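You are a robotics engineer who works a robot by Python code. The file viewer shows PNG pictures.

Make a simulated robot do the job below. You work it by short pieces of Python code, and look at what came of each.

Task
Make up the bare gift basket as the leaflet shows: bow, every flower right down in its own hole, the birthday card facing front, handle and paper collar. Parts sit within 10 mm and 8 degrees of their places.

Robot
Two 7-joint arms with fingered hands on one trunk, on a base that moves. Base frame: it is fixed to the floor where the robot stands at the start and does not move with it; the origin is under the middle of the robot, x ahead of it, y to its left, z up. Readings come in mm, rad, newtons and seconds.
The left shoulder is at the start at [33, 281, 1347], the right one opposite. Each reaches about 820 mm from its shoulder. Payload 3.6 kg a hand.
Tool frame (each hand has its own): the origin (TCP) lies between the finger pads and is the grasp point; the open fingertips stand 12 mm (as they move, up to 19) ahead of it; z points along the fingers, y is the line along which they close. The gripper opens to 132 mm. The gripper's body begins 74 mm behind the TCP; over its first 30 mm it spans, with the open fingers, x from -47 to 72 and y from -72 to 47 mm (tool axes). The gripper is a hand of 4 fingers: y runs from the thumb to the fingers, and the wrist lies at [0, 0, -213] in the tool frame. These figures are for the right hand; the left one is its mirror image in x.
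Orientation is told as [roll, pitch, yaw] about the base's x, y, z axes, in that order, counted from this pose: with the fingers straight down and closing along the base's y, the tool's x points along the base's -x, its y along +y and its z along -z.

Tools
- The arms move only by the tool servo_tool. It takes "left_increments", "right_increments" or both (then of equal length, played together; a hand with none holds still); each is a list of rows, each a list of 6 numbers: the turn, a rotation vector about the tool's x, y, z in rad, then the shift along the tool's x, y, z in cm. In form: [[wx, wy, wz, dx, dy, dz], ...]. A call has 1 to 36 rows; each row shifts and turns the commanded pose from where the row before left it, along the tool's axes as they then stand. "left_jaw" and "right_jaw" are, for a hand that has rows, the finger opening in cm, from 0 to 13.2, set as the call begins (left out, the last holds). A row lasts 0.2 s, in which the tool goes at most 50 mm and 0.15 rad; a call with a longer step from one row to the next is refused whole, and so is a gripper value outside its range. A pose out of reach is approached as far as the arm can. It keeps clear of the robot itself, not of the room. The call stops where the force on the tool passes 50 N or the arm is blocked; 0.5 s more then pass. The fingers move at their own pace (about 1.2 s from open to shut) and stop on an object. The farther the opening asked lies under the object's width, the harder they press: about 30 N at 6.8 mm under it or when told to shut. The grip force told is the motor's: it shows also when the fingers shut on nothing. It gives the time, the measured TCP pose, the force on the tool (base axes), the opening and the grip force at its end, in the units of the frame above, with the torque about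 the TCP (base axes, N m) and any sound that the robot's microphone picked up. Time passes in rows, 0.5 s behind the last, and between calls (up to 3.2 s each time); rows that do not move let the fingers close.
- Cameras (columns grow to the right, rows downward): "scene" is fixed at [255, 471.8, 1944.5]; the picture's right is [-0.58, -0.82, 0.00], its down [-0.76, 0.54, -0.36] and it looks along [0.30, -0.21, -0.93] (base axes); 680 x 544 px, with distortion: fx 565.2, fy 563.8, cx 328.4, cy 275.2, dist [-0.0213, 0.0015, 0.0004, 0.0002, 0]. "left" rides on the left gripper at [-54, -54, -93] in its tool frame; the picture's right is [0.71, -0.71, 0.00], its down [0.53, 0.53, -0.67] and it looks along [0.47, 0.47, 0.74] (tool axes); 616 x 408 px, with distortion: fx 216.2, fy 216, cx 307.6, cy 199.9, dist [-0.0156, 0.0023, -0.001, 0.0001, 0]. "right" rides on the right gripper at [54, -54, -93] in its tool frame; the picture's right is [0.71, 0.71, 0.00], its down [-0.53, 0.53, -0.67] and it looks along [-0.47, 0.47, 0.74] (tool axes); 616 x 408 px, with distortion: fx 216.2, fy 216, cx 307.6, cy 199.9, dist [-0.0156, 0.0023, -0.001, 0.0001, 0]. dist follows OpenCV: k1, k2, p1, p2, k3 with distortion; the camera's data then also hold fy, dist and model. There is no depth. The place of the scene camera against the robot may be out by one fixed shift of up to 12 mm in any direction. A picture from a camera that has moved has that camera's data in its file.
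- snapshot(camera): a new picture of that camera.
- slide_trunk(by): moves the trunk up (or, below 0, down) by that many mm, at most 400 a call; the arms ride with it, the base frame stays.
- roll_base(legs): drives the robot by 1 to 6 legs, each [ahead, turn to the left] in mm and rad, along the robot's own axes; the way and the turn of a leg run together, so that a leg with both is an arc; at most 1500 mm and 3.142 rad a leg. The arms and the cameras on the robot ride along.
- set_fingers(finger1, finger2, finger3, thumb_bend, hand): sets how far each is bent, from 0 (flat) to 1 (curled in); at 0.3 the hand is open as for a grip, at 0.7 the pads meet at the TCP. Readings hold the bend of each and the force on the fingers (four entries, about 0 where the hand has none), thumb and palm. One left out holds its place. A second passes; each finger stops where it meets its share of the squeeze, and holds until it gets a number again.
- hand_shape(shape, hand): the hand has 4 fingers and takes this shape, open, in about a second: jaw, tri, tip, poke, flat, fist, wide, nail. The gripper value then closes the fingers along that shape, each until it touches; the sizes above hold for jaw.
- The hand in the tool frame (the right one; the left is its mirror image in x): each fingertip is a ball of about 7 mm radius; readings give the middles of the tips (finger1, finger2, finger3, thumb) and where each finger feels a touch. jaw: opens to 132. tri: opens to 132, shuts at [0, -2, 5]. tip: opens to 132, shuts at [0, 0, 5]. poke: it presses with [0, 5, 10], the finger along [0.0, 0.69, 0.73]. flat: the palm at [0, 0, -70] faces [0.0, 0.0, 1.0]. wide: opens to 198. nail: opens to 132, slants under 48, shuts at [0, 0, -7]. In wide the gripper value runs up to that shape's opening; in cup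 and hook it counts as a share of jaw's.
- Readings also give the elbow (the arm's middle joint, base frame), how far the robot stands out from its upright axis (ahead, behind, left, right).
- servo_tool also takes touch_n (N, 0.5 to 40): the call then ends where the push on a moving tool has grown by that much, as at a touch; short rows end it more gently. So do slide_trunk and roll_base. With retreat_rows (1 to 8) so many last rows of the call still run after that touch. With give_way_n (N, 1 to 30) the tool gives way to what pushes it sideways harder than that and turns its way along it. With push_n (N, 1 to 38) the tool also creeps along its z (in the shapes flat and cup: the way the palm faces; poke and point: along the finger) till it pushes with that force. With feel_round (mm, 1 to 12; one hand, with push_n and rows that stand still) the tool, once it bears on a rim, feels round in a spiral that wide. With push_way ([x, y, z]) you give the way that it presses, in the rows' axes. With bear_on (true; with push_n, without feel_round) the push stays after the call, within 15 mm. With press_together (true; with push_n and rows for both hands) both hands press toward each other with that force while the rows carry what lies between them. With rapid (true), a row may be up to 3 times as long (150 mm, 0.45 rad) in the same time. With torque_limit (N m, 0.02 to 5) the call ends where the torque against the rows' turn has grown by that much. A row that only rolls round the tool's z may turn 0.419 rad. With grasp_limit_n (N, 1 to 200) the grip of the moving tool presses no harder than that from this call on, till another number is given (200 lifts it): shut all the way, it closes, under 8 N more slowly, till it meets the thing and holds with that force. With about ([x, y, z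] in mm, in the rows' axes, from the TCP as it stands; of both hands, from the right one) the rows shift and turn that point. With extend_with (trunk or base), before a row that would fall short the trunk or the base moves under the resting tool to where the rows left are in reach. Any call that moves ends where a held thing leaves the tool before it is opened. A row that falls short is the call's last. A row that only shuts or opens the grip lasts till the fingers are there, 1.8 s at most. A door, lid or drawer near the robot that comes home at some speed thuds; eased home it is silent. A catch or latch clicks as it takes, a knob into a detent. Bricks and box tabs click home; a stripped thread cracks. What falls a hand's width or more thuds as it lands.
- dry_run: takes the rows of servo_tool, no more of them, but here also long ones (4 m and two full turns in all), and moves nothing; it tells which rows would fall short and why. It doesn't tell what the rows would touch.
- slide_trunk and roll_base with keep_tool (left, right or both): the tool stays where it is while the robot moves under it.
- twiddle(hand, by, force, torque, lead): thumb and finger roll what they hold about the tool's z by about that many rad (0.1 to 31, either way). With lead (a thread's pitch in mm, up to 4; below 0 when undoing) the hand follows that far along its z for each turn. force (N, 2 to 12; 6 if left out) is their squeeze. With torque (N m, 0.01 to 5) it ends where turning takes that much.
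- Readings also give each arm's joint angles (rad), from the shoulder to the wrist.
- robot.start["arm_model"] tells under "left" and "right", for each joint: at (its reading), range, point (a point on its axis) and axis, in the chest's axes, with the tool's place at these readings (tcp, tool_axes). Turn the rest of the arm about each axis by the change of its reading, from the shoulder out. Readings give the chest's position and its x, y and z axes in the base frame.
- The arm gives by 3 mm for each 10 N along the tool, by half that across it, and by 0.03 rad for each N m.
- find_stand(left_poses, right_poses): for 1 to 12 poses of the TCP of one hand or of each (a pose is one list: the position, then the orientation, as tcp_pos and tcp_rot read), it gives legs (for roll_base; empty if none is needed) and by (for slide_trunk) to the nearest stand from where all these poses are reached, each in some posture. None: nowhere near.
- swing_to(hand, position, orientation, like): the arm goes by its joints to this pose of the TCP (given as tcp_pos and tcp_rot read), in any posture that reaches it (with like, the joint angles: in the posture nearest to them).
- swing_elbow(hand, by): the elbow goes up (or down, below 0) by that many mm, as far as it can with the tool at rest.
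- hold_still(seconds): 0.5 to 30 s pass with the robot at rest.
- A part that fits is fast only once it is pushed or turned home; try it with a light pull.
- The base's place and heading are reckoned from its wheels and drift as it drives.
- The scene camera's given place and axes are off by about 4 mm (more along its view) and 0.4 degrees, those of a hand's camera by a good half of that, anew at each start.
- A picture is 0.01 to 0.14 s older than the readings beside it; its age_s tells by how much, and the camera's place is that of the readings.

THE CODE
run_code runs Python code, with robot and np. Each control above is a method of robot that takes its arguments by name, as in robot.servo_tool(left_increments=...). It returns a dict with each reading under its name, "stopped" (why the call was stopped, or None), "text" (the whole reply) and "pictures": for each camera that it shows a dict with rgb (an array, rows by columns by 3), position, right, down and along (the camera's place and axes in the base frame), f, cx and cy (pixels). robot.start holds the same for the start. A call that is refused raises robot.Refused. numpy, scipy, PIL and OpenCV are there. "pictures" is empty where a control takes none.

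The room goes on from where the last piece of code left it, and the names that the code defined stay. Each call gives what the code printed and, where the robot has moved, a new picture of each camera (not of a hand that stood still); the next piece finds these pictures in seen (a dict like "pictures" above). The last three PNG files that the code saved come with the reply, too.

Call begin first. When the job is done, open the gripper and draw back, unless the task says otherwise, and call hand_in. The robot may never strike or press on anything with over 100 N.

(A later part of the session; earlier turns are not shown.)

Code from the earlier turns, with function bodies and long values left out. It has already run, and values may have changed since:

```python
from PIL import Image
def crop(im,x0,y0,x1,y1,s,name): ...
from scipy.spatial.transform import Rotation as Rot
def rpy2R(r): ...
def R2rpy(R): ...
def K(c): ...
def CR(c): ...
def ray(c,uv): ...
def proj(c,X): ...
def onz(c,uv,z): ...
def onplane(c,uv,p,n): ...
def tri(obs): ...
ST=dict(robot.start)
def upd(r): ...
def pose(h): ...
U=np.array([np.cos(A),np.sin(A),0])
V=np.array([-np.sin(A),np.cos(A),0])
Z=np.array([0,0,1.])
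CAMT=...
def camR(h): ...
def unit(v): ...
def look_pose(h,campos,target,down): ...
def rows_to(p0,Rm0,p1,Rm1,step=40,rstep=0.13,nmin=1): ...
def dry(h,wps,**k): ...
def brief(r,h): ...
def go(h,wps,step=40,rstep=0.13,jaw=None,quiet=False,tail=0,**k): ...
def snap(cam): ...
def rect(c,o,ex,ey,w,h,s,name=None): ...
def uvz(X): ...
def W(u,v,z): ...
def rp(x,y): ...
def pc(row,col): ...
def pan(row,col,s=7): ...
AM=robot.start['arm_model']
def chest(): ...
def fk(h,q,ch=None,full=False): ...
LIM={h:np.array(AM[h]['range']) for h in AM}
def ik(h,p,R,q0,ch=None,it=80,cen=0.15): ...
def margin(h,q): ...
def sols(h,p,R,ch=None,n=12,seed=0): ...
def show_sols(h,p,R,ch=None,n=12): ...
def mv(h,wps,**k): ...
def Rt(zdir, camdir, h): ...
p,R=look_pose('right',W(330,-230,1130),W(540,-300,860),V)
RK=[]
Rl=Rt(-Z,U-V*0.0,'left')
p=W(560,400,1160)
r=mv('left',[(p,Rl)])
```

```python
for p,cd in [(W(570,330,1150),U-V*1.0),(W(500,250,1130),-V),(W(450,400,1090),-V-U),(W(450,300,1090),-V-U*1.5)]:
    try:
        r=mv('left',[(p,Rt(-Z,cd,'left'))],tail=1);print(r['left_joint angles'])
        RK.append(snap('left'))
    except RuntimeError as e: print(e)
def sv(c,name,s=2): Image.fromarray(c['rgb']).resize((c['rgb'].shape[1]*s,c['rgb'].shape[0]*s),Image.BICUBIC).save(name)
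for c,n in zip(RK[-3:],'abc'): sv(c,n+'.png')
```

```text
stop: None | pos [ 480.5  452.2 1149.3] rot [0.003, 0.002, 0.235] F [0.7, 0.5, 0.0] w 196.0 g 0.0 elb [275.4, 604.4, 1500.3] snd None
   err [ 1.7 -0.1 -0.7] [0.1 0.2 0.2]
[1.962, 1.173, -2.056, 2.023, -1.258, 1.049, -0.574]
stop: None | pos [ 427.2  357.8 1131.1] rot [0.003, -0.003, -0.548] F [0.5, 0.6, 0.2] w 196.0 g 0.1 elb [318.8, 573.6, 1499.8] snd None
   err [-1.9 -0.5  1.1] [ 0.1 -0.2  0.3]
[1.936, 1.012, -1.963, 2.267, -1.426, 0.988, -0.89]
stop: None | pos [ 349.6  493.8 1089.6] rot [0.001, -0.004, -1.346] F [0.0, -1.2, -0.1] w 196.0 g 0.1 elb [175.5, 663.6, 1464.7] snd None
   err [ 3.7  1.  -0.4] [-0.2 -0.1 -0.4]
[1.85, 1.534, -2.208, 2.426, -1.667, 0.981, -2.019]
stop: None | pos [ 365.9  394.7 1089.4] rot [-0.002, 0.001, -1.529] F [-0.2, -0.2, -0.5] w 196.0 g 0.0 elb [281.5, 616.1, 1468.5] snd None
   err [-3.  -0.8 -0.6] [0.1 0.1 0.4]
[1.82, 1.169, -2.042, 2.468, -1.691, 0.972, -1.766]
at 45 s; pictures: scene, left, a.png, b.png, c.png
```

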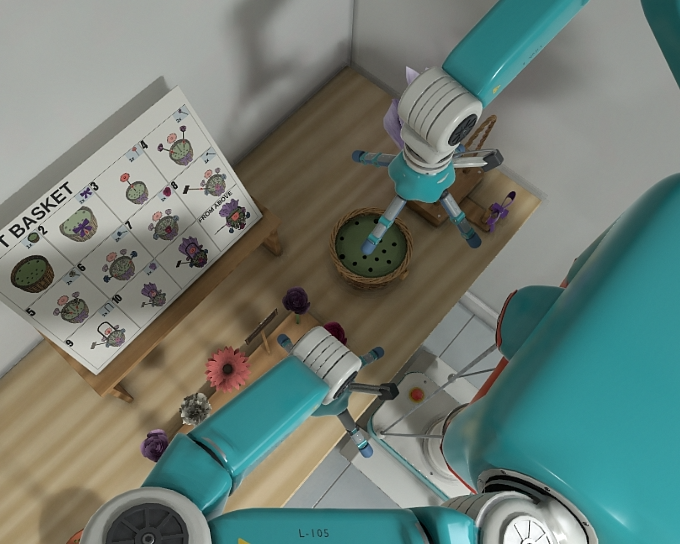

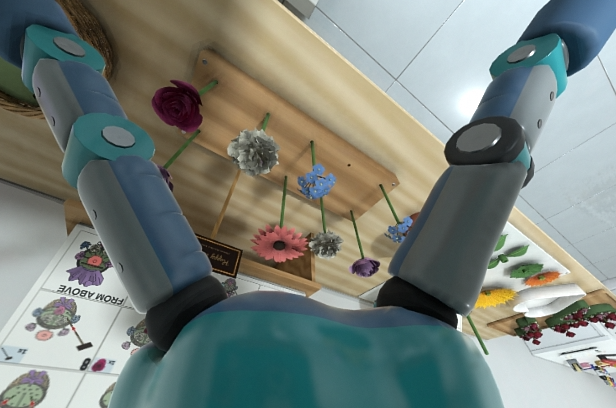

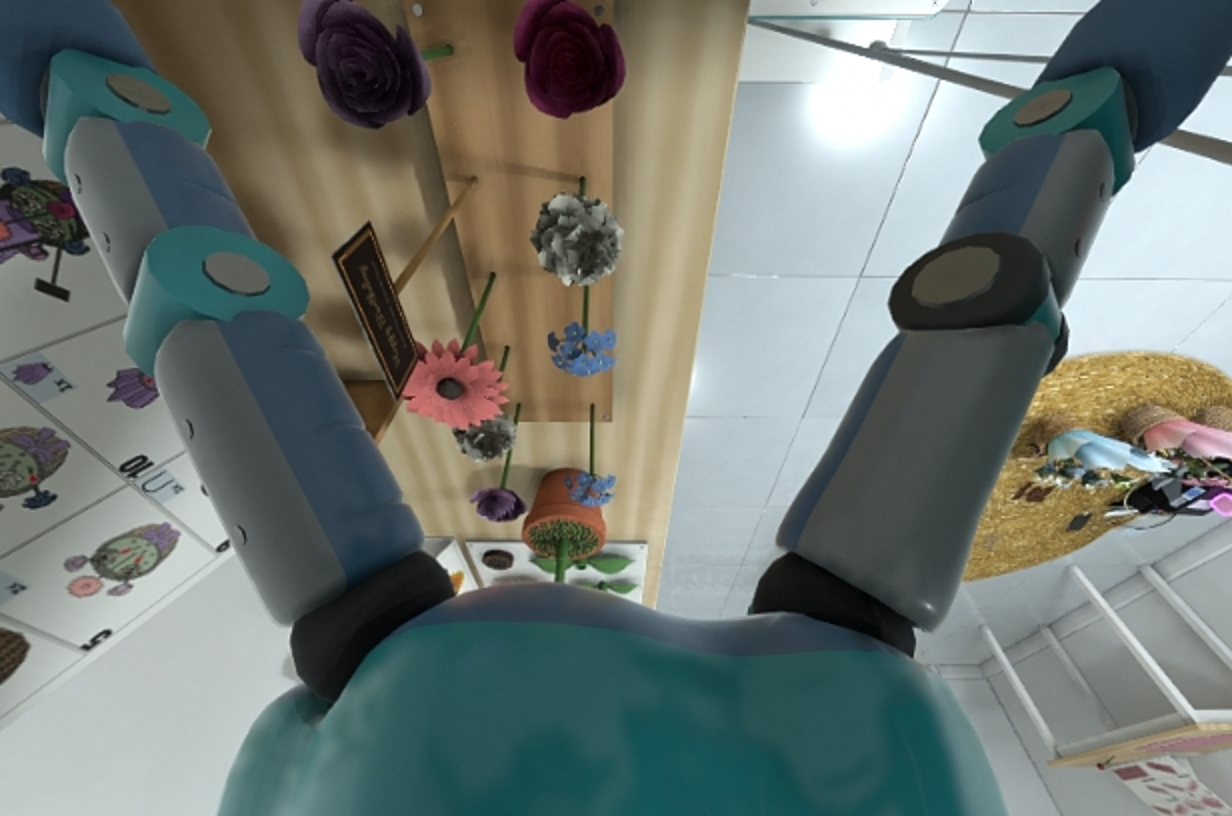

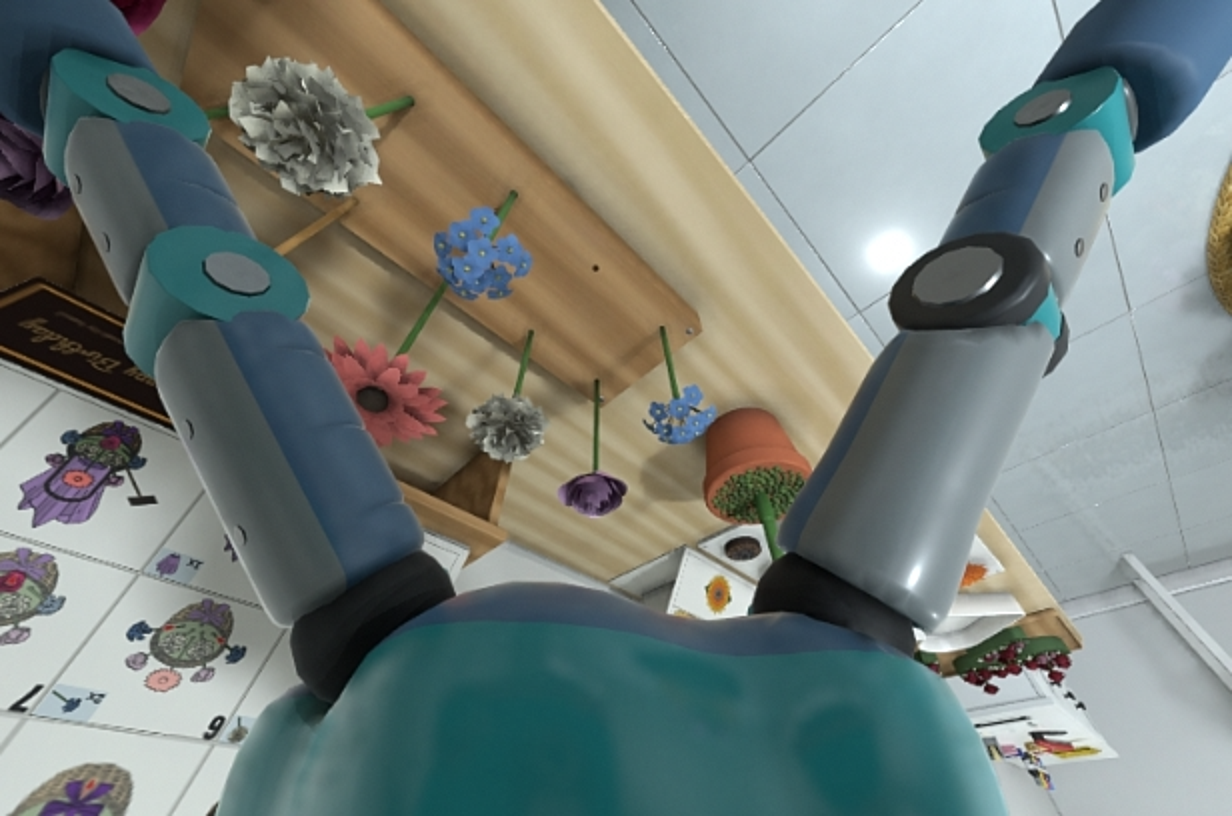

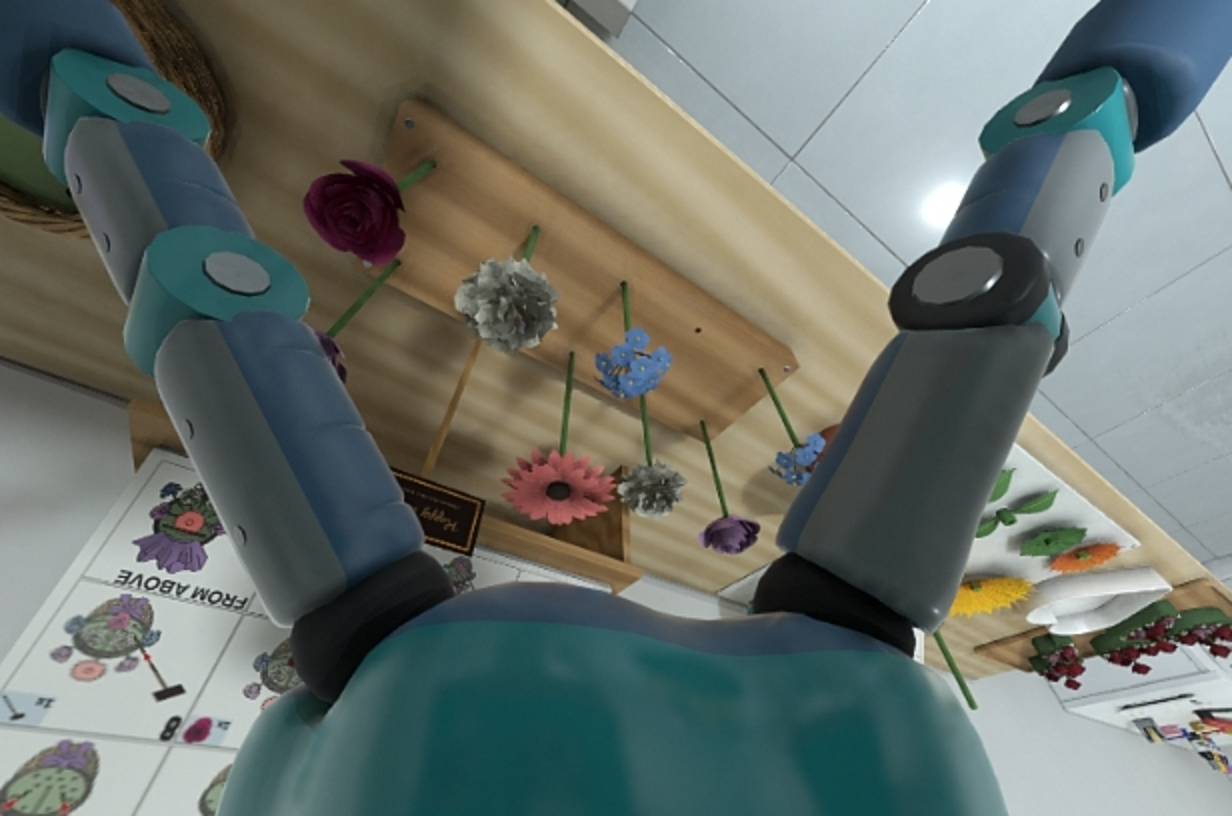

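```python
def h2(p): return ((p[0]+.5)/2-.5,(p[1]+.5)/2-.5)
def T(**k):
    obs=[]
    for n,p in k.items():
        obs.append((RK[0],p) if n=='o' else (RK[{'a':2,'b':3,'c':4}[n]],h2(p)))
    X,e=tri(obs);return X,e
foot=dict(red=T(c=(434,163),o=(425,87)),whiteF=T(a=(582,179),b=(412,102),c=(536,228),o=(377,87)),blueN=T(b=(514,193),c=(624,283),o=(329,87)),
 empty=T(b=(596,268),c=(698,330),o=(280.5,88)),blueF=T(a=(592,405),b=(662,327),c=(762,370),o=(233,88)),purN=T(a=(451,50),c=(398,262),o=(444,22)),
 card=T(a=(474,179),b=(355,201),o=(388,22)),ger=T(a=(493,274),c=(571,353)),whiteB=T(a=(507,347),b=(530,331)),purF=T(a=(518,405),b=(597,380),c=(702,422),o=(219,23)))
head=dict(ger=T(a=(449,386),b=(372,399),c=(559,490),o=(346,43)),whiteF=T(a=(577,238),b=(305,125),c=(506,305),o=(399,117)),blueN=T(a=(582,350),b=(482,253),c=(633,364)),
 red=T(a=(570,58),c=(355,212)),purF=T(a=(498,505),b=(593,494),c=(729,534),o=(176,38)),whiteB=T(b=(507,427),c=(652,488),o=(261,35)),blueF=T(a=(590,488),b=(680,416),o=(208,115)))
for k,(X,e) in foot.items(): print(k,uvz(X),e,uvz(head[k][0]) if k in head else '',head[k][1] if k in head else '')
# side elevations
ims=[]
for k,i in [('ger',4),('whiteF',3),('blueN',3),('red',4),('purF',3),('whiteB',3)]:
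    c=RK[i];X=foot[k][0];d=X-c['position'];d[2]=0;d=unit(d);ex=np.cross(d,Z)
    o=X-ex*55;o[2]=1030
    ims.append(rect(c,o,ex,-Z,110,230,2.2))
Image.fromarray(np.hstack(ims)).save('a.png')
```

```text
red [525.2 192.6 834.5] [1.8 1.8] [523.3 189.4 950.8] [0.4 0.4]
whiteF [526.7 277.3 832. ] [2.6 1.7 0.9 2. ] [522.  275.6 961.3] [2.1 2.5 0.8 0.9]
blueN [525.4 362.6 832.6] [0.3 0.6 0.9] [523.6 365.9 949.4] [2.9 3.  1.2]
empty [525.  448.3 833.8] [0.4 0.4 0. ]  
blueF [526.3 534.2 831.7] [3.1 0.7 2.1 1.2] [524.2 537.1 953.6] [1.8 1.3 1.2]
purN [616.9 192.9 832.7] [1.3 0.8 0.7]  
card [617.5 277.5 832.3] [2.2 0.9 1.5]  
ger [621.7 365.6 824. ] [0.4 0.4] [ 609.9  362.7 1001.5] [2.8 0.4 1.5 1.9]
whiteB [619.8 448.6 829.2] [1.2 1.2] [611.8 448.8 963.1] [1.6 0.9 0.9]
purF [617.6 534.5 831.3] [3.2 0.8 1.7 1.2] [612.9 534.1 977.6] [2.2 0.9 1.5 1.8]
at 45 s; pictures: a.png
```

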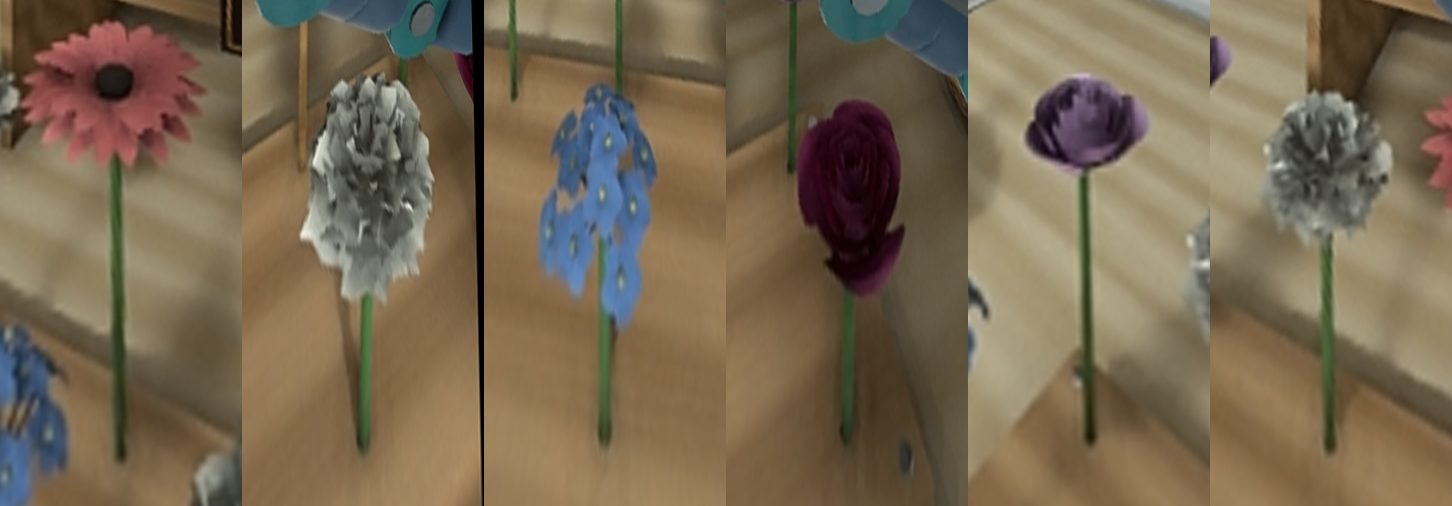

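```python
def settle(t=1.0): return upd(robot.hold_still(seconds=t))
r=mv('left',[(W(470,470,1170),Rt(-Z,U-V,'left'))])
BK=[]
B0=W(600,-27,0)
for cd,d,z in [(-U-V*1.3,40,1020),(-V,30,970),(U-V,10,970),(U,30,970),(U+V,10,970),(V,50,970)]:
    try:
        r=mv('right',[(B0+unit(cd)*d+Z*z,Rt(-Z,cd,'right'))],tail=1);print(r['right_joint angles'],uvz(r['right_elbow']))
        r=settle();print(pose('right')[0])
        BK.append(snap('right'))
    except RuntimeError as e: print(e)
Image.fromarray(np.vstack([np.hstack([c['rgb'][:300] for c in BK[i:i+2]]) for i in range(0,len(BK)-1,2)])).save('a.png')
```

```text
stop: None | pos [ 353.   565.2 1170.3] rot [-0.002, -0.002, 0.229] F [0.0, -0.3, -0.2] w 196.0 g 0.2 elb [89.0, 664.9, 1464.4] snd None
   err [ 3.7 -0.3  0.3] [-0.1 -0.1 -0.2]
stop: None | pos [ 572.2   75.5 1022.3] rot [-0.002, 0.004, 0.361] F [0.2, 0.5, 0.6] w 196.1 g 0.1 elb [558.1, -138.9, 1429.3] snd None
   err [-1.5  0.2  2.3] [-0.2  0.2 -0. ]
[1.77, 0.6, -2.054, 1.801, -1.41, 0.826, 2.85] [ 511.2 -263.6 1429.3]
[ 572.4   75.4 1022.4]
stop: None | pos [598.8  82.7 969.3] rot [0.0, -0.001, 1.019] F [0.0, -1.1, -0.2] w 196.1 g 0.0 elb [564.6, -131.9, 1376.7] snd None
   err [ 1.8  0.1 -0.7] [ 0.  -0.   0.1]
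[1.616, 0.531, -2.03, 1.611, -1.461, 0.827, 2.114] [ 519.1 -258.2 1376.7]
[598.5  82.6 969.6]
stop: None | pos [598.2 106.4 970.1] rot [-0.002, -0.001, 1.805] F [0.2, -0.2, 0.2] w 196.1 g 0.2 elb [562.9, -117.4, 1366.6] snd None
   err [-0.4 -0.1  0.1] [ 0.1 -0.1  0.1]
[1.599, 0.478, -1.979, 1.545, -1.454, 0.874, 1.325] [ 520.8 -243.7 1366.6]
[597.9 106.4 970. ]
stop: None | pos [620.  118.5 972.4] rot [0.0, -0.004, 2.594] F [-1.3, -0.1, 0.0] w 196.1 g 0.0 elb [563.7, -114.4, 1349.3] snd None
   err [ 0.7 -0.2  2.4] [0.1 0.2 0.3]
[1.543, 0.454, -1.901, 1.414, -1.431, 0.953, 0.428] [ 522.3 -241.  1349.3]
[619.8 118.7 972.2]
stop: None | pos [594.  120.4 969.2] rot [0.001, 0.005, -2.912] F [-0.1, 0.3, -0.4] w 196.1 g 0.0 elb [562.3, -114.2, 1352.7] snd None
   err [-1.4  0.1 -0.8] [ 0.  -0.3 -0.1]
[1.538, 0.452, -1.901, 1.506, -1.515, 0.942, -0.227] [ 520.9 -240.5 1352.7]
[594.2 120.4 969.7]
stop: None | pos [578.3 161.7 968. ] rot [0.0, -0.002, -2.119] F [-0.4, 0.1, 0.4] w 196.1 g 0.1 elb [556.4, -80.1, 1336.9] snd None
   err [-0.3  1.3 -2. ] [-0.1  0.1  0.3]
[1.524, 0.344, -1.845, 1.417, -1.51, 0.998, -0.995] [ 523.  -206.  1336.9]
[578.5 161.6 968.3]
at 66 s; pictures: scene, right, left, a.png
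```

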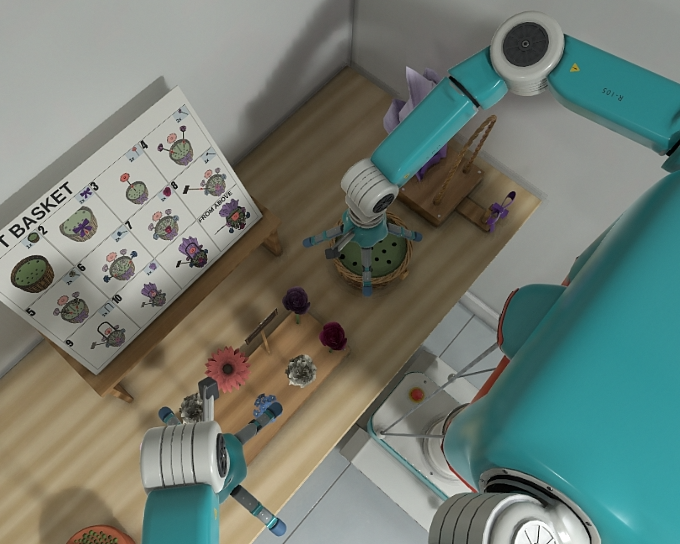

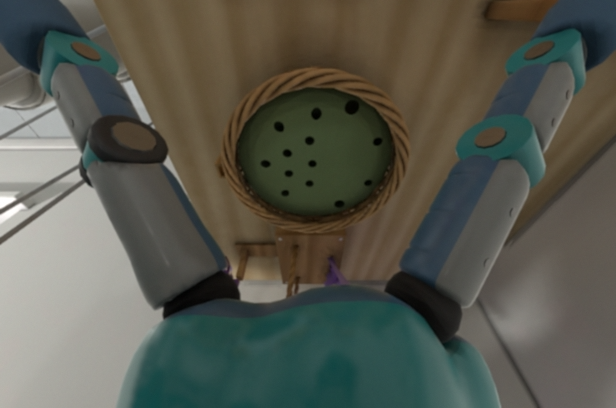

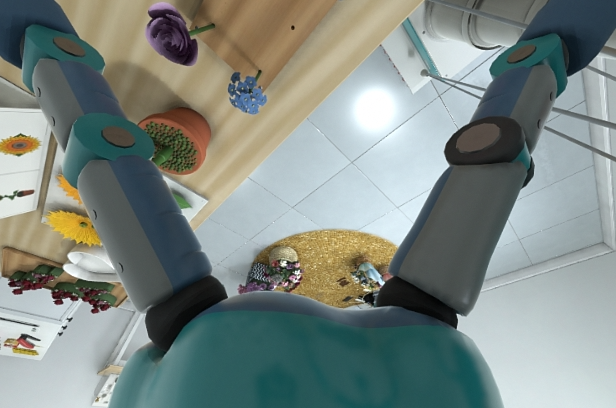

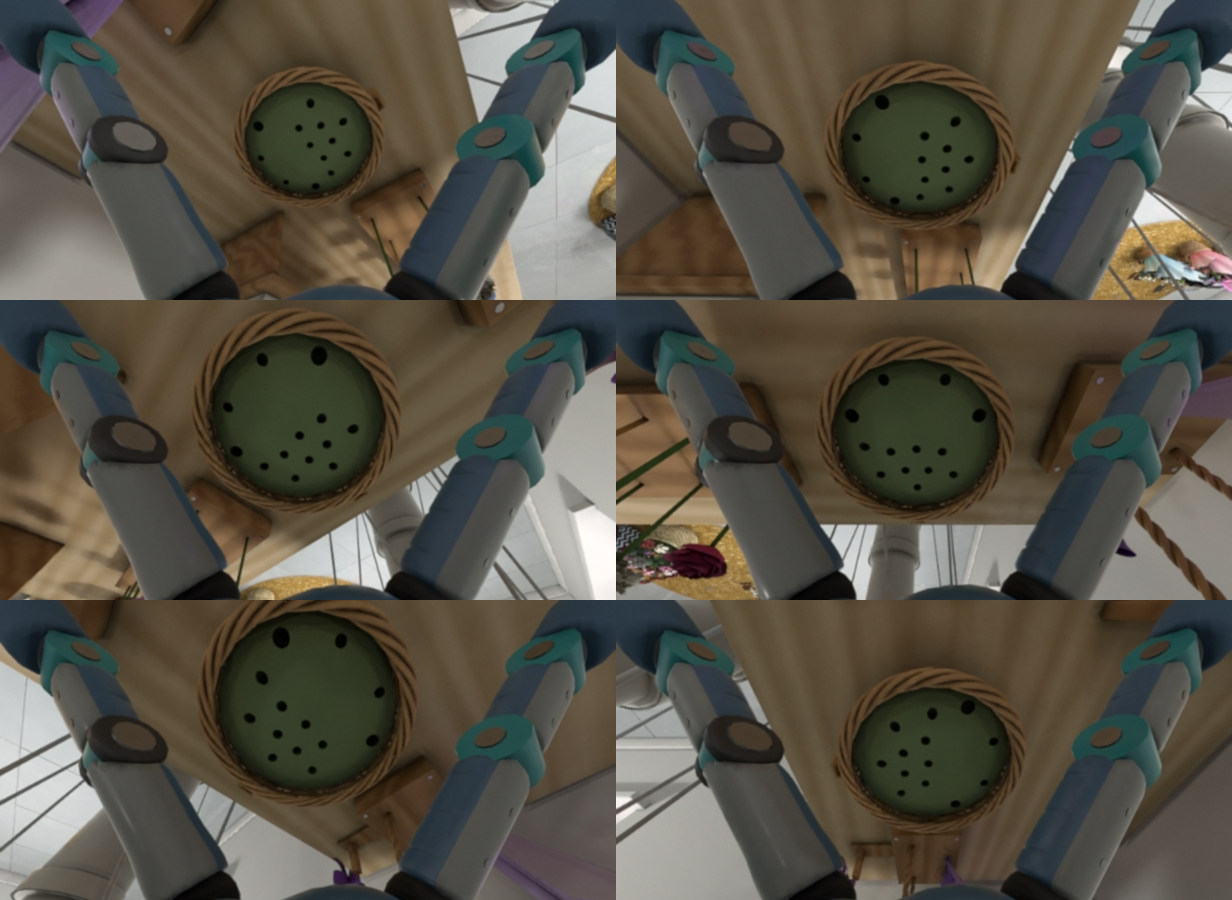

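```python
from scipy import ndimage as ndi
from scipy.optimize import least_squares
def blob(c,uv,rad=7):
    g=c['rgb'][...,1].astype(float);x,y=int(round(uv[0])),int(round(uv[1]))
    if x<rad+3 or y<rad+3 or x>g.shape[1]-rad-4 or y>g.shape[0]-rad-4: return None
    for it in range(3):
        sub=g[y-rad:y+rad+1,x-rad:x+rad+1]
        if sub.shape!=(2*rad+1,2*rad+1): return None
        bg=np.percentile(sub,65);mn=sub.min()
        if mn>0.55*bg: return None
        m=sub<(bg*0.72+mn*0.28);lab,n=ndi.label(m)
        sm=ndi.gaussian_filter(sub,1)+np.hypot(*np.mgrid[-rad:rad+1,-rad:rad+1])*bg*0.03
        iy,ix=np.unravel_index(np.argmin(sm),sm.shape)
        if lab[iy,ix]==0: return None
        mk=ndi.binary_dilation(lab==lab[iy,ix]);w=np.clip(bg-sub-0.1*(bg-mn),0,None)*mk
        cy,cx=ndi.center_of_mass(w);px,py=x-rad+cx,y-rad+cy
        x,y=int(round(px)),int(round(py))
    return np.array([px,py])
HN=['colL','colR','hanL','hanR','card','purL','ger','purR','whL','whR','bluL','bluR','red']
p3=np.array([(883,380),(945,379),(851,415),(979,415),(864,447),(891,452),(916,449),(942,451),(905,470),(928,470),(881,475),(953,474),(917,487)])-[616,300]
X,e=tri([(BK[3],p3[6]),(BK[5],(312,163)),(BK[1],(306,159))]);print(uvz(X),e)
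H0=np.array([onz(BK[3],p,X[2]) for p in p3])
def detect(c,H,rad=7):
    out={}
    for j,p in enumerate(proj(c,H)):
        b=blob(c,p,rad)
        if b is not None and np.linalg.norm(b-p)<rad: out[j]=b
    return out
OB=[detect(c,H0) for c in BK];print([len(o) for o in OB])
def corr(c,x):
    d=dict(c);M=CR(c);M2=M@Rot.from_rotvec(x[3:6]).as_matrix()
    d['position']=np.array(c['position'])+M@x[:3];d['right'],d['down'],d['along']=M2.T;return d
def res(x):
    H=np.c_[x[6:32].reshape(13,2),np.full(13,x[32])];rr=[]
    for i,(c,o) in enumerate(zip(BK,OB)):
        cc=corr(c,x[:6]);cc['position']=cc['position']+x[33+3*i:36+3*i]
        pr=proj(cc,H)
        rr+=[(pr[j]-o[j])/0.3 for j in o]
    return np.r_[np.concatenate(rr),x[:3]/2.5,x[3:6]/0.004,x[33:]/0.7]
x0=np.r_[np.zeros(6),H0[:,:2].ravel(),X[2],np.zeros(18)]
s=least_squares(res,x0,loss='soft_l1',x_scale='jac');x=s.x
print('cam',x[:3],np.degrees(x[3:6]).round(2).tolist(),'rms',np.sqrt(np.mean(s.fun[:-24]**2))*.3,x[33:].reshape(-1,3))
HW=np.c_[x[6:32].reshape(13,2),np.full(13,x[32])];HE={'right':x[:6].copy(),'left':np.zeros(6)}
for n,p in zip(HN,HW): print(n,uvz(p),uvz(p)-uvz(HW[6]))
ims=[rect(corr(c,HE['right']),HW[6]+U*85+V*80,-V,-U,160,160,3) for c in BK]
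Image.fromarray(np.vstack([np.hstack(ims[:3]),np.hstack(ims[3:])])).save('a.png')
```

```text
[603.  -17.9 874.8] [0.8 2.  1.5]
[13, 13, 13, 13, 13, 13]
cam [-1.1 -0.4 -0.4] [0.27, 0.06, 0.11] rms 0.4351235188272143 [[-0.4  0.1 -0.1]
 [ 0.9  0.3  0.2]
 [-0.8 -0.4  0.2]
 [ 0.9  0.3  0.7]
 [-0.   0.1 -1. ]
 [-0.2 -0.4 -0.2]]
colL [665.4   7.3 872.5] [61.6 24.8  0. ]
colR [665.5 -41.7 872.5] [ 61.7 -24.2   0. ]
hanL [637.   38.8 872.5] [33.2 56.3  0. ]
hanR [637.2 -73.6 872.5] [ 33.4 -56.1   0. ]
card [606.4  33.  872.5] [ 2.6 50.4  0. ]
purL [600.8   7.8 872.5] [-3.  25.3  0. ]
ger [603.8 -17.5 872.5] [0. 0. 0.]
purR [601.  -42.8 872.5] [ -2.8 -25.3   0. ]
whL [579.   -5.5 872.5] [-24.8  12.    0. ]
whR [579.1 -29.7 872.5] [-24.7 -12.2   0. ]
bluL [573.2  21.3 872.5] [-30.6  38.8   0. ]
bluR [573.5 -56.6 872.5] [-30.3 -39.1   0. ]
red [556.1 -17.6 872.5] [-47.7  -0.1   0. ]
at 66 s; pictures: a.png
```

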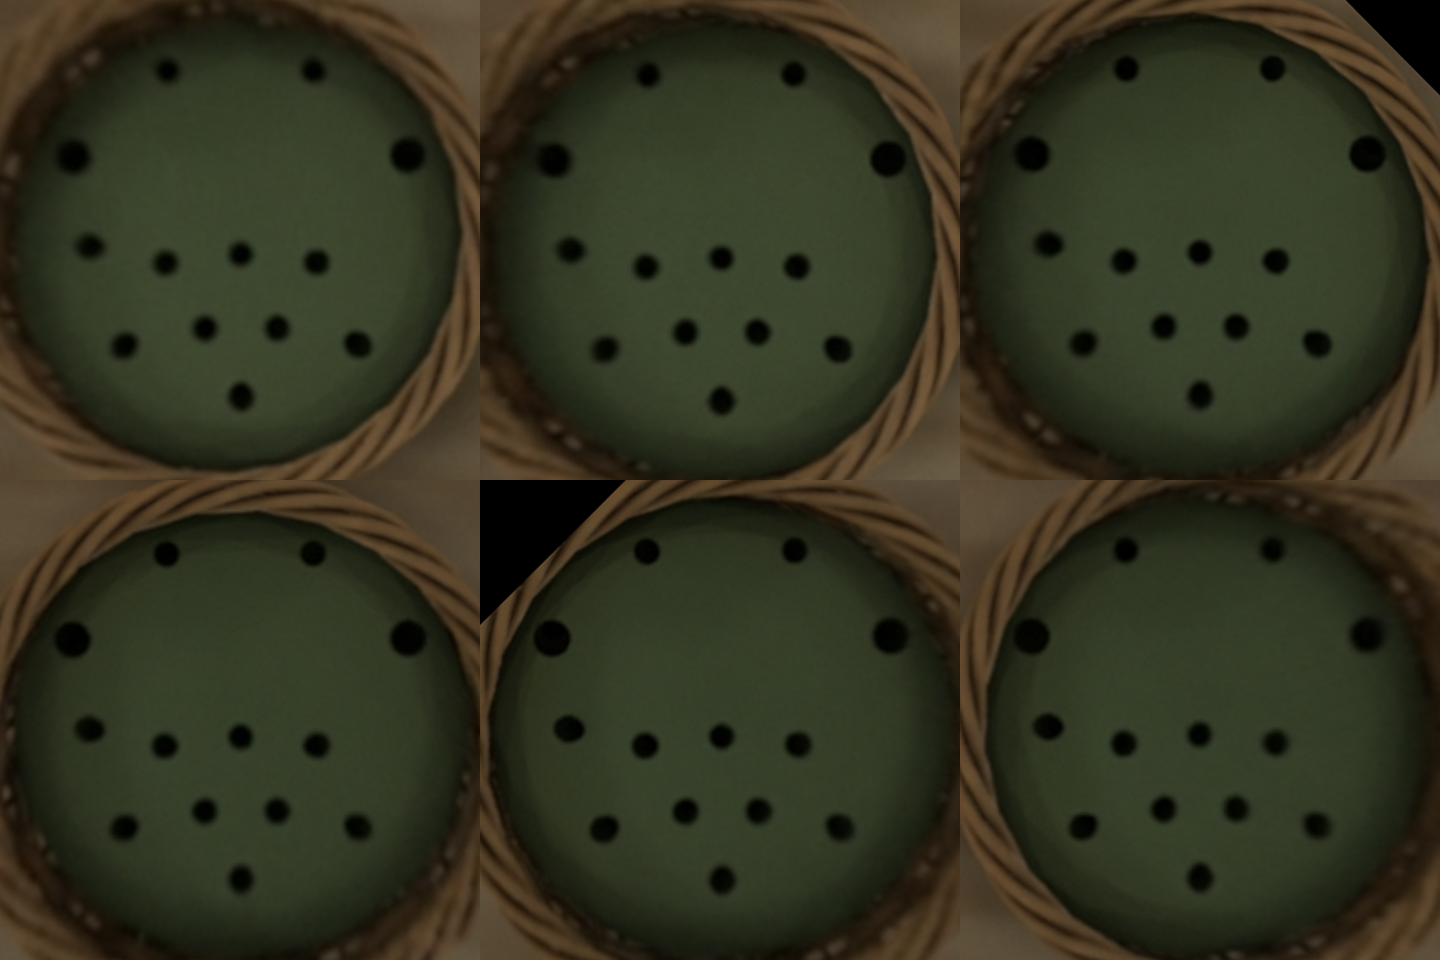

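```python
def snapc(cam): return corr(snap(cam),HE[cam])
def mvg(h,p1,R1=None,seg=50,**k):
    # stepwise move that watches the elbow near the wall
    p0,Rm=pose(h);p1=np.array(p1,float);R1=Rm if R1 is None else R1
    t=dry(h,[(p1,R1)])['text']
    if 'every row is in reach' not in t: raise RuntimeError(t.split('\n')[0])
    rv=Rot.from_matrix(Rm.T@R1).as_rotvec();n=int(max(1,np.ceil(np.linalg.norm(p1-p0)/seg),np.ceil(np.linalg.norm(rv)/0.39)))
    for i in range(1,n+1):
        r=go(h,[(p0+(p1-p0)*i/n,Rm@Rot.from_rotvec(rv*i/n).as_matrix())],quiet=i<n,**k)
        e=uvz(r[h+'_elbow'])
        if r['stopped']: raise RuntimeError(r['stopped'])
        if e[1]<-315: raise RuntimeError('elbow near wall %s'%e)
    print('   q',r[h+'_joint angles'],'elb',e);return r
BW=[]
r=mvg('right',W(470,-60,1000),Rt(-Z,V,'right'))
r=mvg('right',W(440,-170,950),Rt(-Z-V*0.25,V,'right'));settle()
BW.append(snapc('right'));sv(BW[-1],'a.png')
```

```text
stop: None | pos [ 471.3   49.7 1001.5] rot [0.001, 0.0, -2.13] F [0.0, -0.7, -1.1] w 196.1 g 0.1 elb [567.5, -159.7, 1390.3] snd None
   err [ 0.1 -0.   1.5] [-0.  -0.  -0.3]
   q [1.614, 0.63, -1.963, 2.143, -1.845, 0.946, -0.457] elb [ 515.5 -286.  1390.3]
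stop: None | pos [467.5 -62.6 948.7] rot [0.176, -0.176, -2.137] F [-0.4, 0.2, -0.5] w 196.1 g 0.1 elb [566.6, -181.2, 1364.2] snd None
   err [ 0.2  1.6 -1.3] [-0.2  0.1  0.1]
   q [1.532, 0.654, -2.18, 2.185, -2.012, 1.049, -0.393] elb [ 509.7 -306.7 1364.2]
at 74 s; pictures: scene, right, a.png
```

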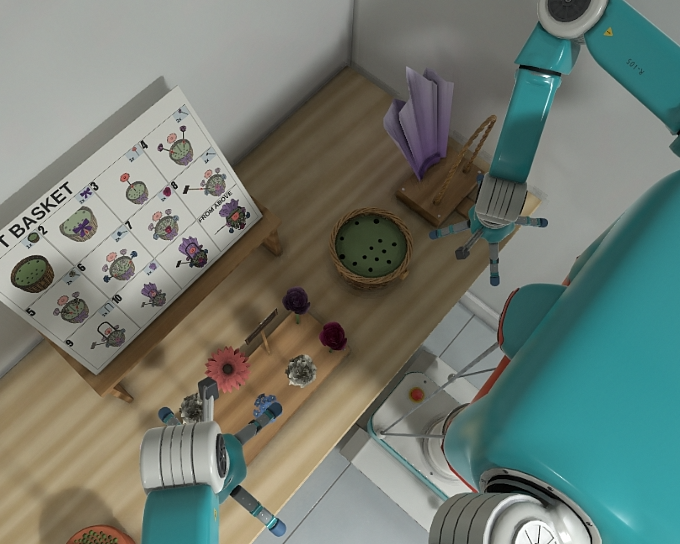

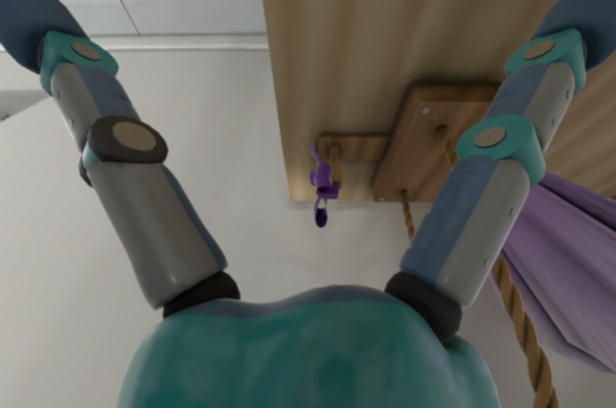

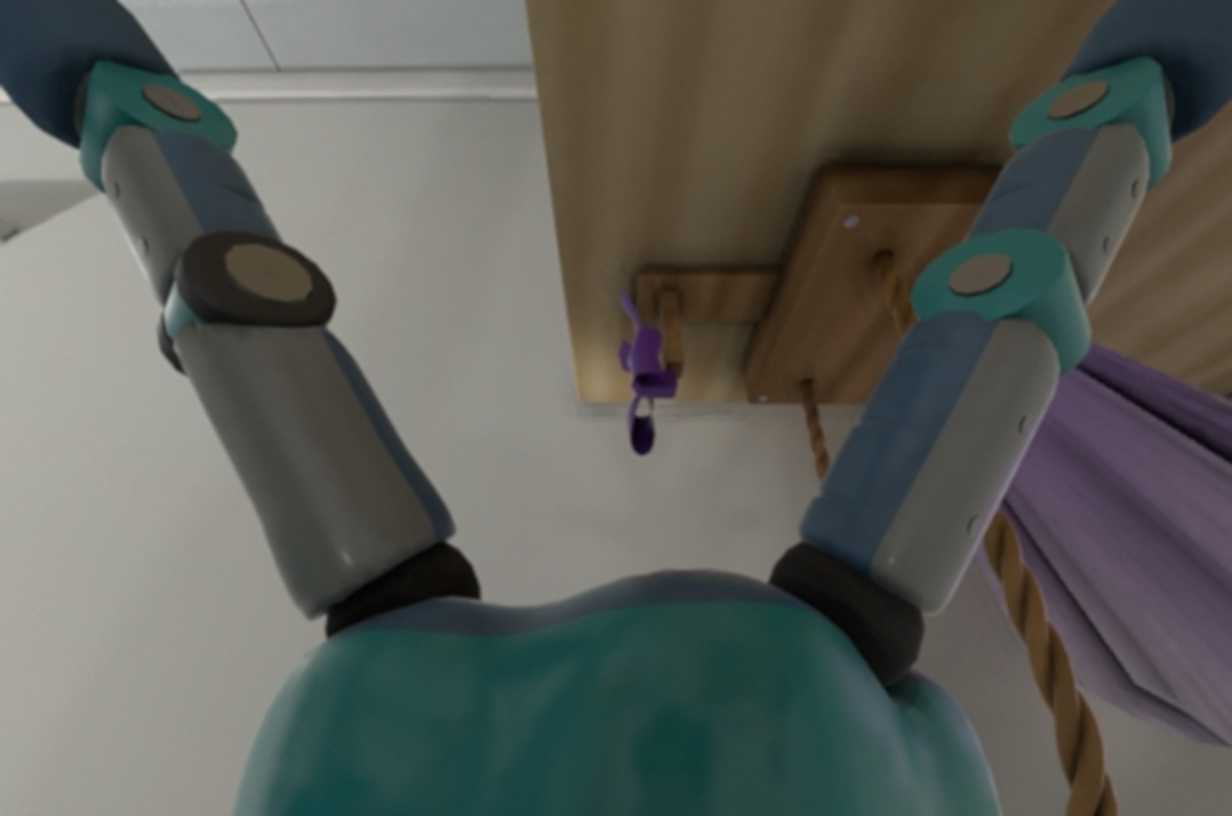

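```python
c=BW[-1]
print('wall',uvz(onz(c,h2((400,72)),0)),uvz(onz(c,h2((250,74)),0)),'bow',uvz(tri([(c,h2((655,385))),(corr(BK[5],HE['right']),(226,272))])[0]))
r=mvg('right',W(445,-190,930),Rt(-Z-V*0.6,V,'right'))
r=mvg('right',W(445,-205,880),Rt(-Z-V*0.9,V,'right'));settle()
BW.append(snapc('right'));crop(BW[-1]['rgb'],220,60,440,290,5,'a.png')
```

```text
wall [  11.2 -411.2    0. ] [-292.5 -413.     0. ] bow [ 459.7 -252.7  873.1]
stop: None | pos [475.9 -82.3 930.3] rot [0.403, -0.373, -2.199] F [0.3, 0.0, 0.9] w 196.1 g 0.1 elb [564.5, -125.0, 1332.4] snd None
   err [-0.9  0.2  0.3] [-0.1 -0.1  0.1]
   q [1.499, 0.456, -2.22, 2.016, -1.855, 1.244, -0.398] elb [ 520.6 -251.5 1332.4]
stop: None | pos [479.7 -96.7 881. ] rot [0.563, -0.494, -2.266] F [0.4, -0.6, -0.7] w 196.1 g 0.0 elb [546.2, -95.6, 1274.4] snd None
   err [-0.5  0.4  1. ] [0.1 0.2 0.1]
   q [1.368, 0.293, -2.283, 1.759, -1.796, 1.339, -0.449] elb [ 509.6 -218.7 1274.4]
at 78 s; pictures: scene, right, a.png
```

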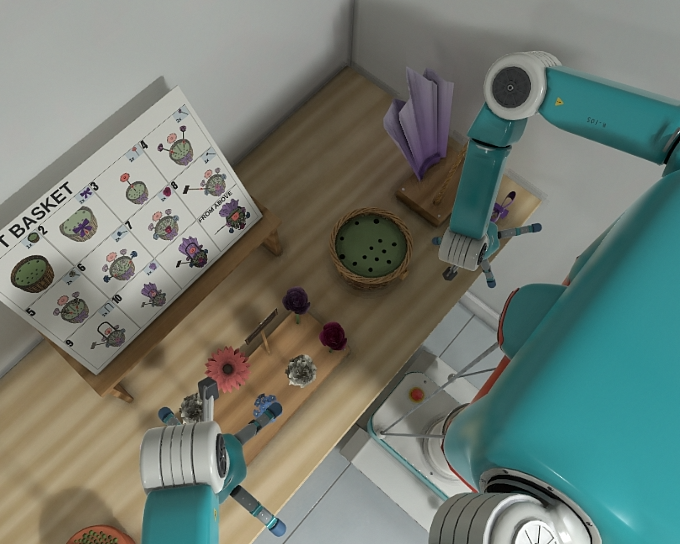

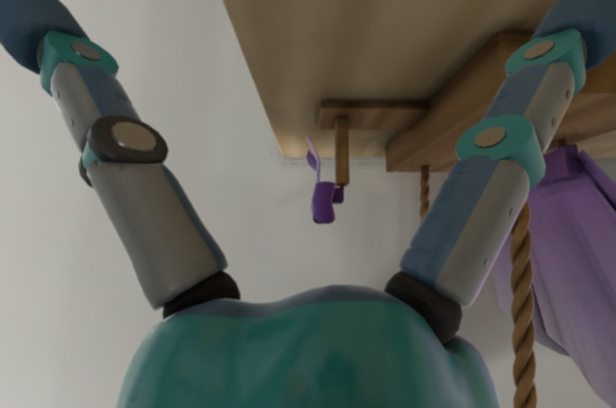

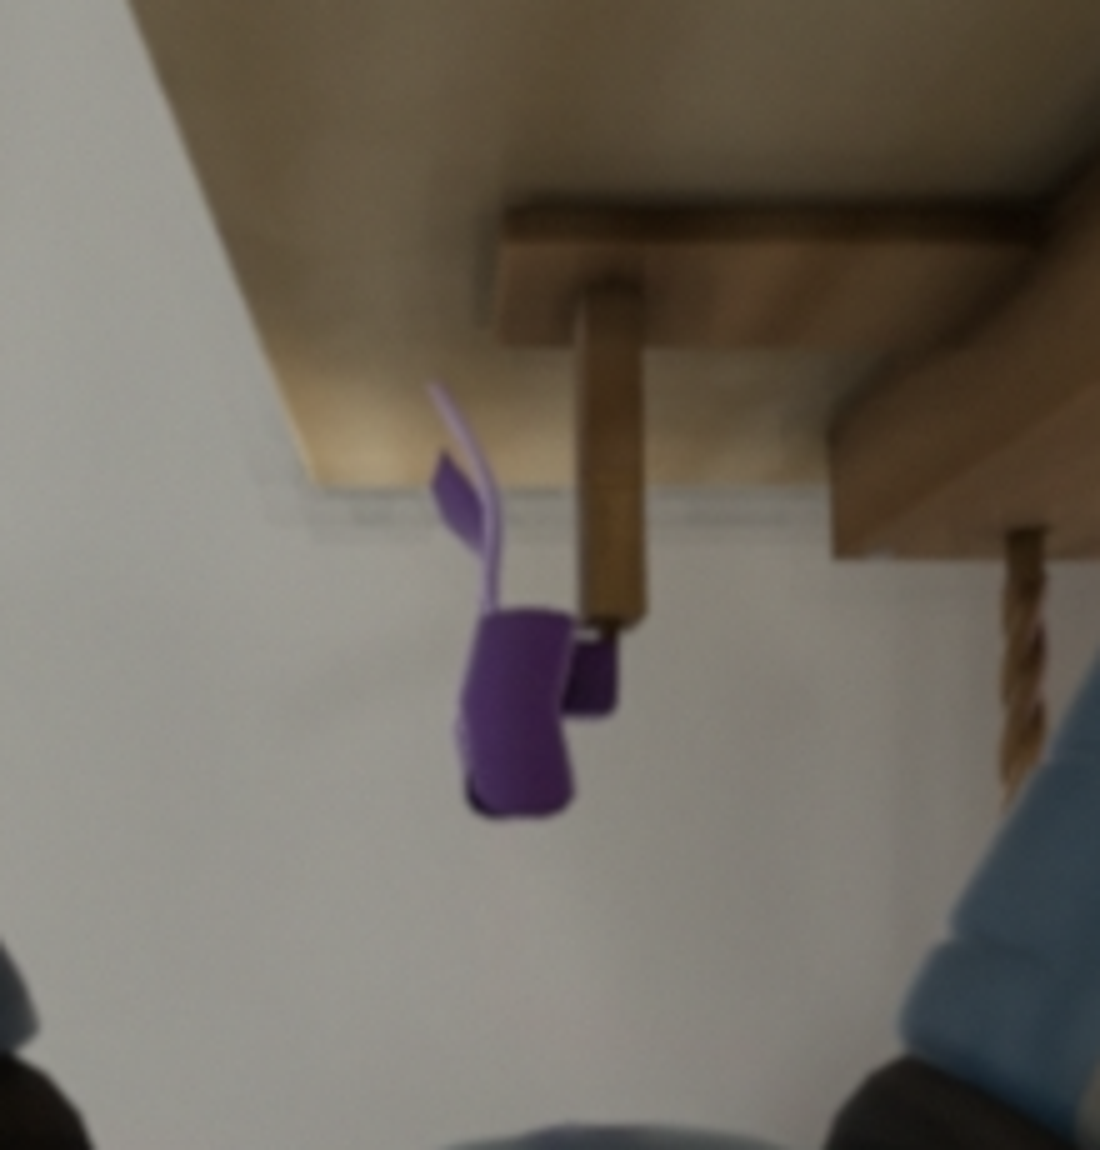

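```python
r=mvg('right',W(450,-210,945),Rt(-Z-V*0.5,V,'right'))
r=mvg('right',W(462,-290,925),Rt(-Z-V*0.3,V,'right'));settle()
BW.append(snapc('right'));crop(BW[-1]['rgb'],200,0,440,230,5,'a.png')
r=mvg('right',W(440,-260,925),Rt(-Z-V*0.3,-U+V*0.3,'right'));settle()
BW.append(snapc('right'));crop(BW[-1]['rgb'],190,40,430,270,5,'b.png')
```

```text
stop: None | pos [485.7 -99.7 946.3] rot [0.337, -0.321, -2.18] F [-1.0, 0.9, -0.2] w 196.1 g 0.0 elb [567.5, -157.6, 1361.1] snd None
   err [-0.5  1.1  1.3] [ 0.1  0.1 -0.1]
   q [1.55, 0.583, -2.25, 2.108, -1.915, 1.157, -0.424] elb [ 516.  -283.9 1361.1]
Traceback (most recent call last):
  File "code21", line 3, in <module>
    r=mvg('right',W(462,-290,925),Rt(-Z-V*0.3,V,'right'));settle()
  File "code19", line 13, in mvg
    if e[1]<-315: raise RuntimeError('elbow near wall %s'%e)
                  ^^^^^^^^^^^^^^^^^^^^^^^^^^^^^^^^^^^^^^^^^^
RuntimeError: elbow near wall [ 489.1 -360.8 1352.4]
at 81 s; pictures: scene, right
```

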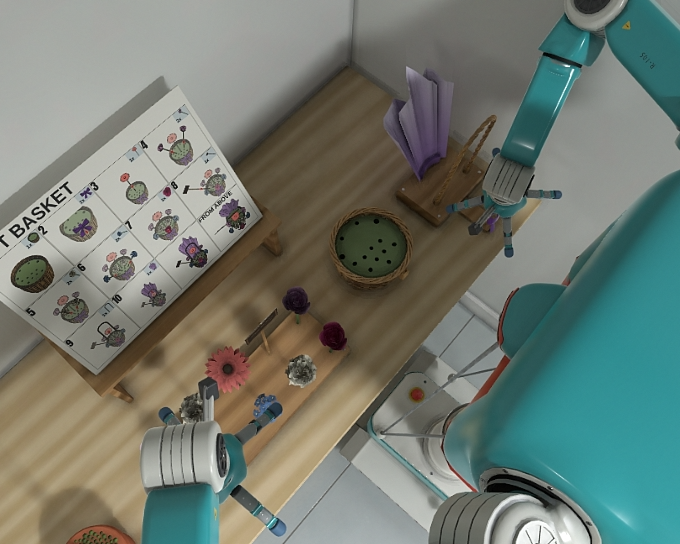

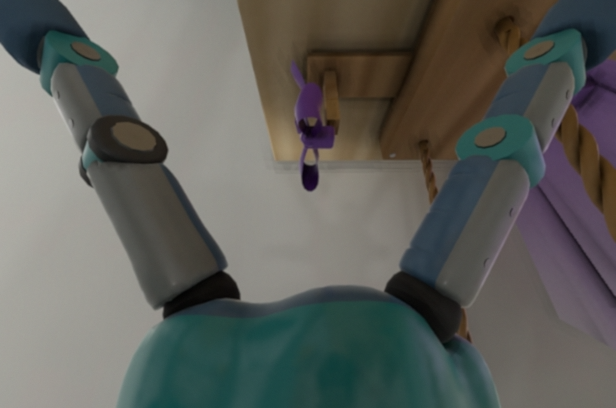

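```python
BW.append(corr(seen['right'],HE['right']));crop(BW[-1]['rgb'],220,20,440,220,5,'a.png')
print(ST['right_wrist_force'])
p,R=pose('right')
r=go('right',[(p+V*70+Z*20,R)]);print(uvz(r['right_elbow']))
r=mvg('right',W(490,-80,1030),Rt(-Z,V,'right'))
upd(robot.hand_shape(shape='jaw',hand='right'))
for cd in [Z,V,-V]:
    R=Rt(U*.65+V*.35-Z*.65,cd,'right');print(cd);show_sols('right',W(650,40,1120),R)
```

```text
[0.4, -0.6, -0.5]
stop: None | pos [484.7 -70.5 954.6] rot [0.28, -0.263, -2.163] F [0.0, -0.5, -0.5] w 196.1 g 0.1 elb [566.1, -182.9, 1350.2] snd None
   err [-0.1 -0.2  0.4] [0. 0. 0.]
[ 508.8 -308.2 1350.2]
Traceback (most recent call last):
  File "code22", line 6, in <module>
    r=mvg('right',W(490,-80,1030),Rt(-Z,V,'right'))
  File "code19", line 13, in mvg
    if e[1]<-315: raise RuntimeError('elbow near wall %s'%e)
                  ^^^^^^^^^^^^^^^^^^^^^^^^^^^^^^^^^^^^^^^^^^
RuntimeError: elbow near wall [ 504.9 -315.2 1364.2]
at 83 s; pictures: scene, right, a.png
```

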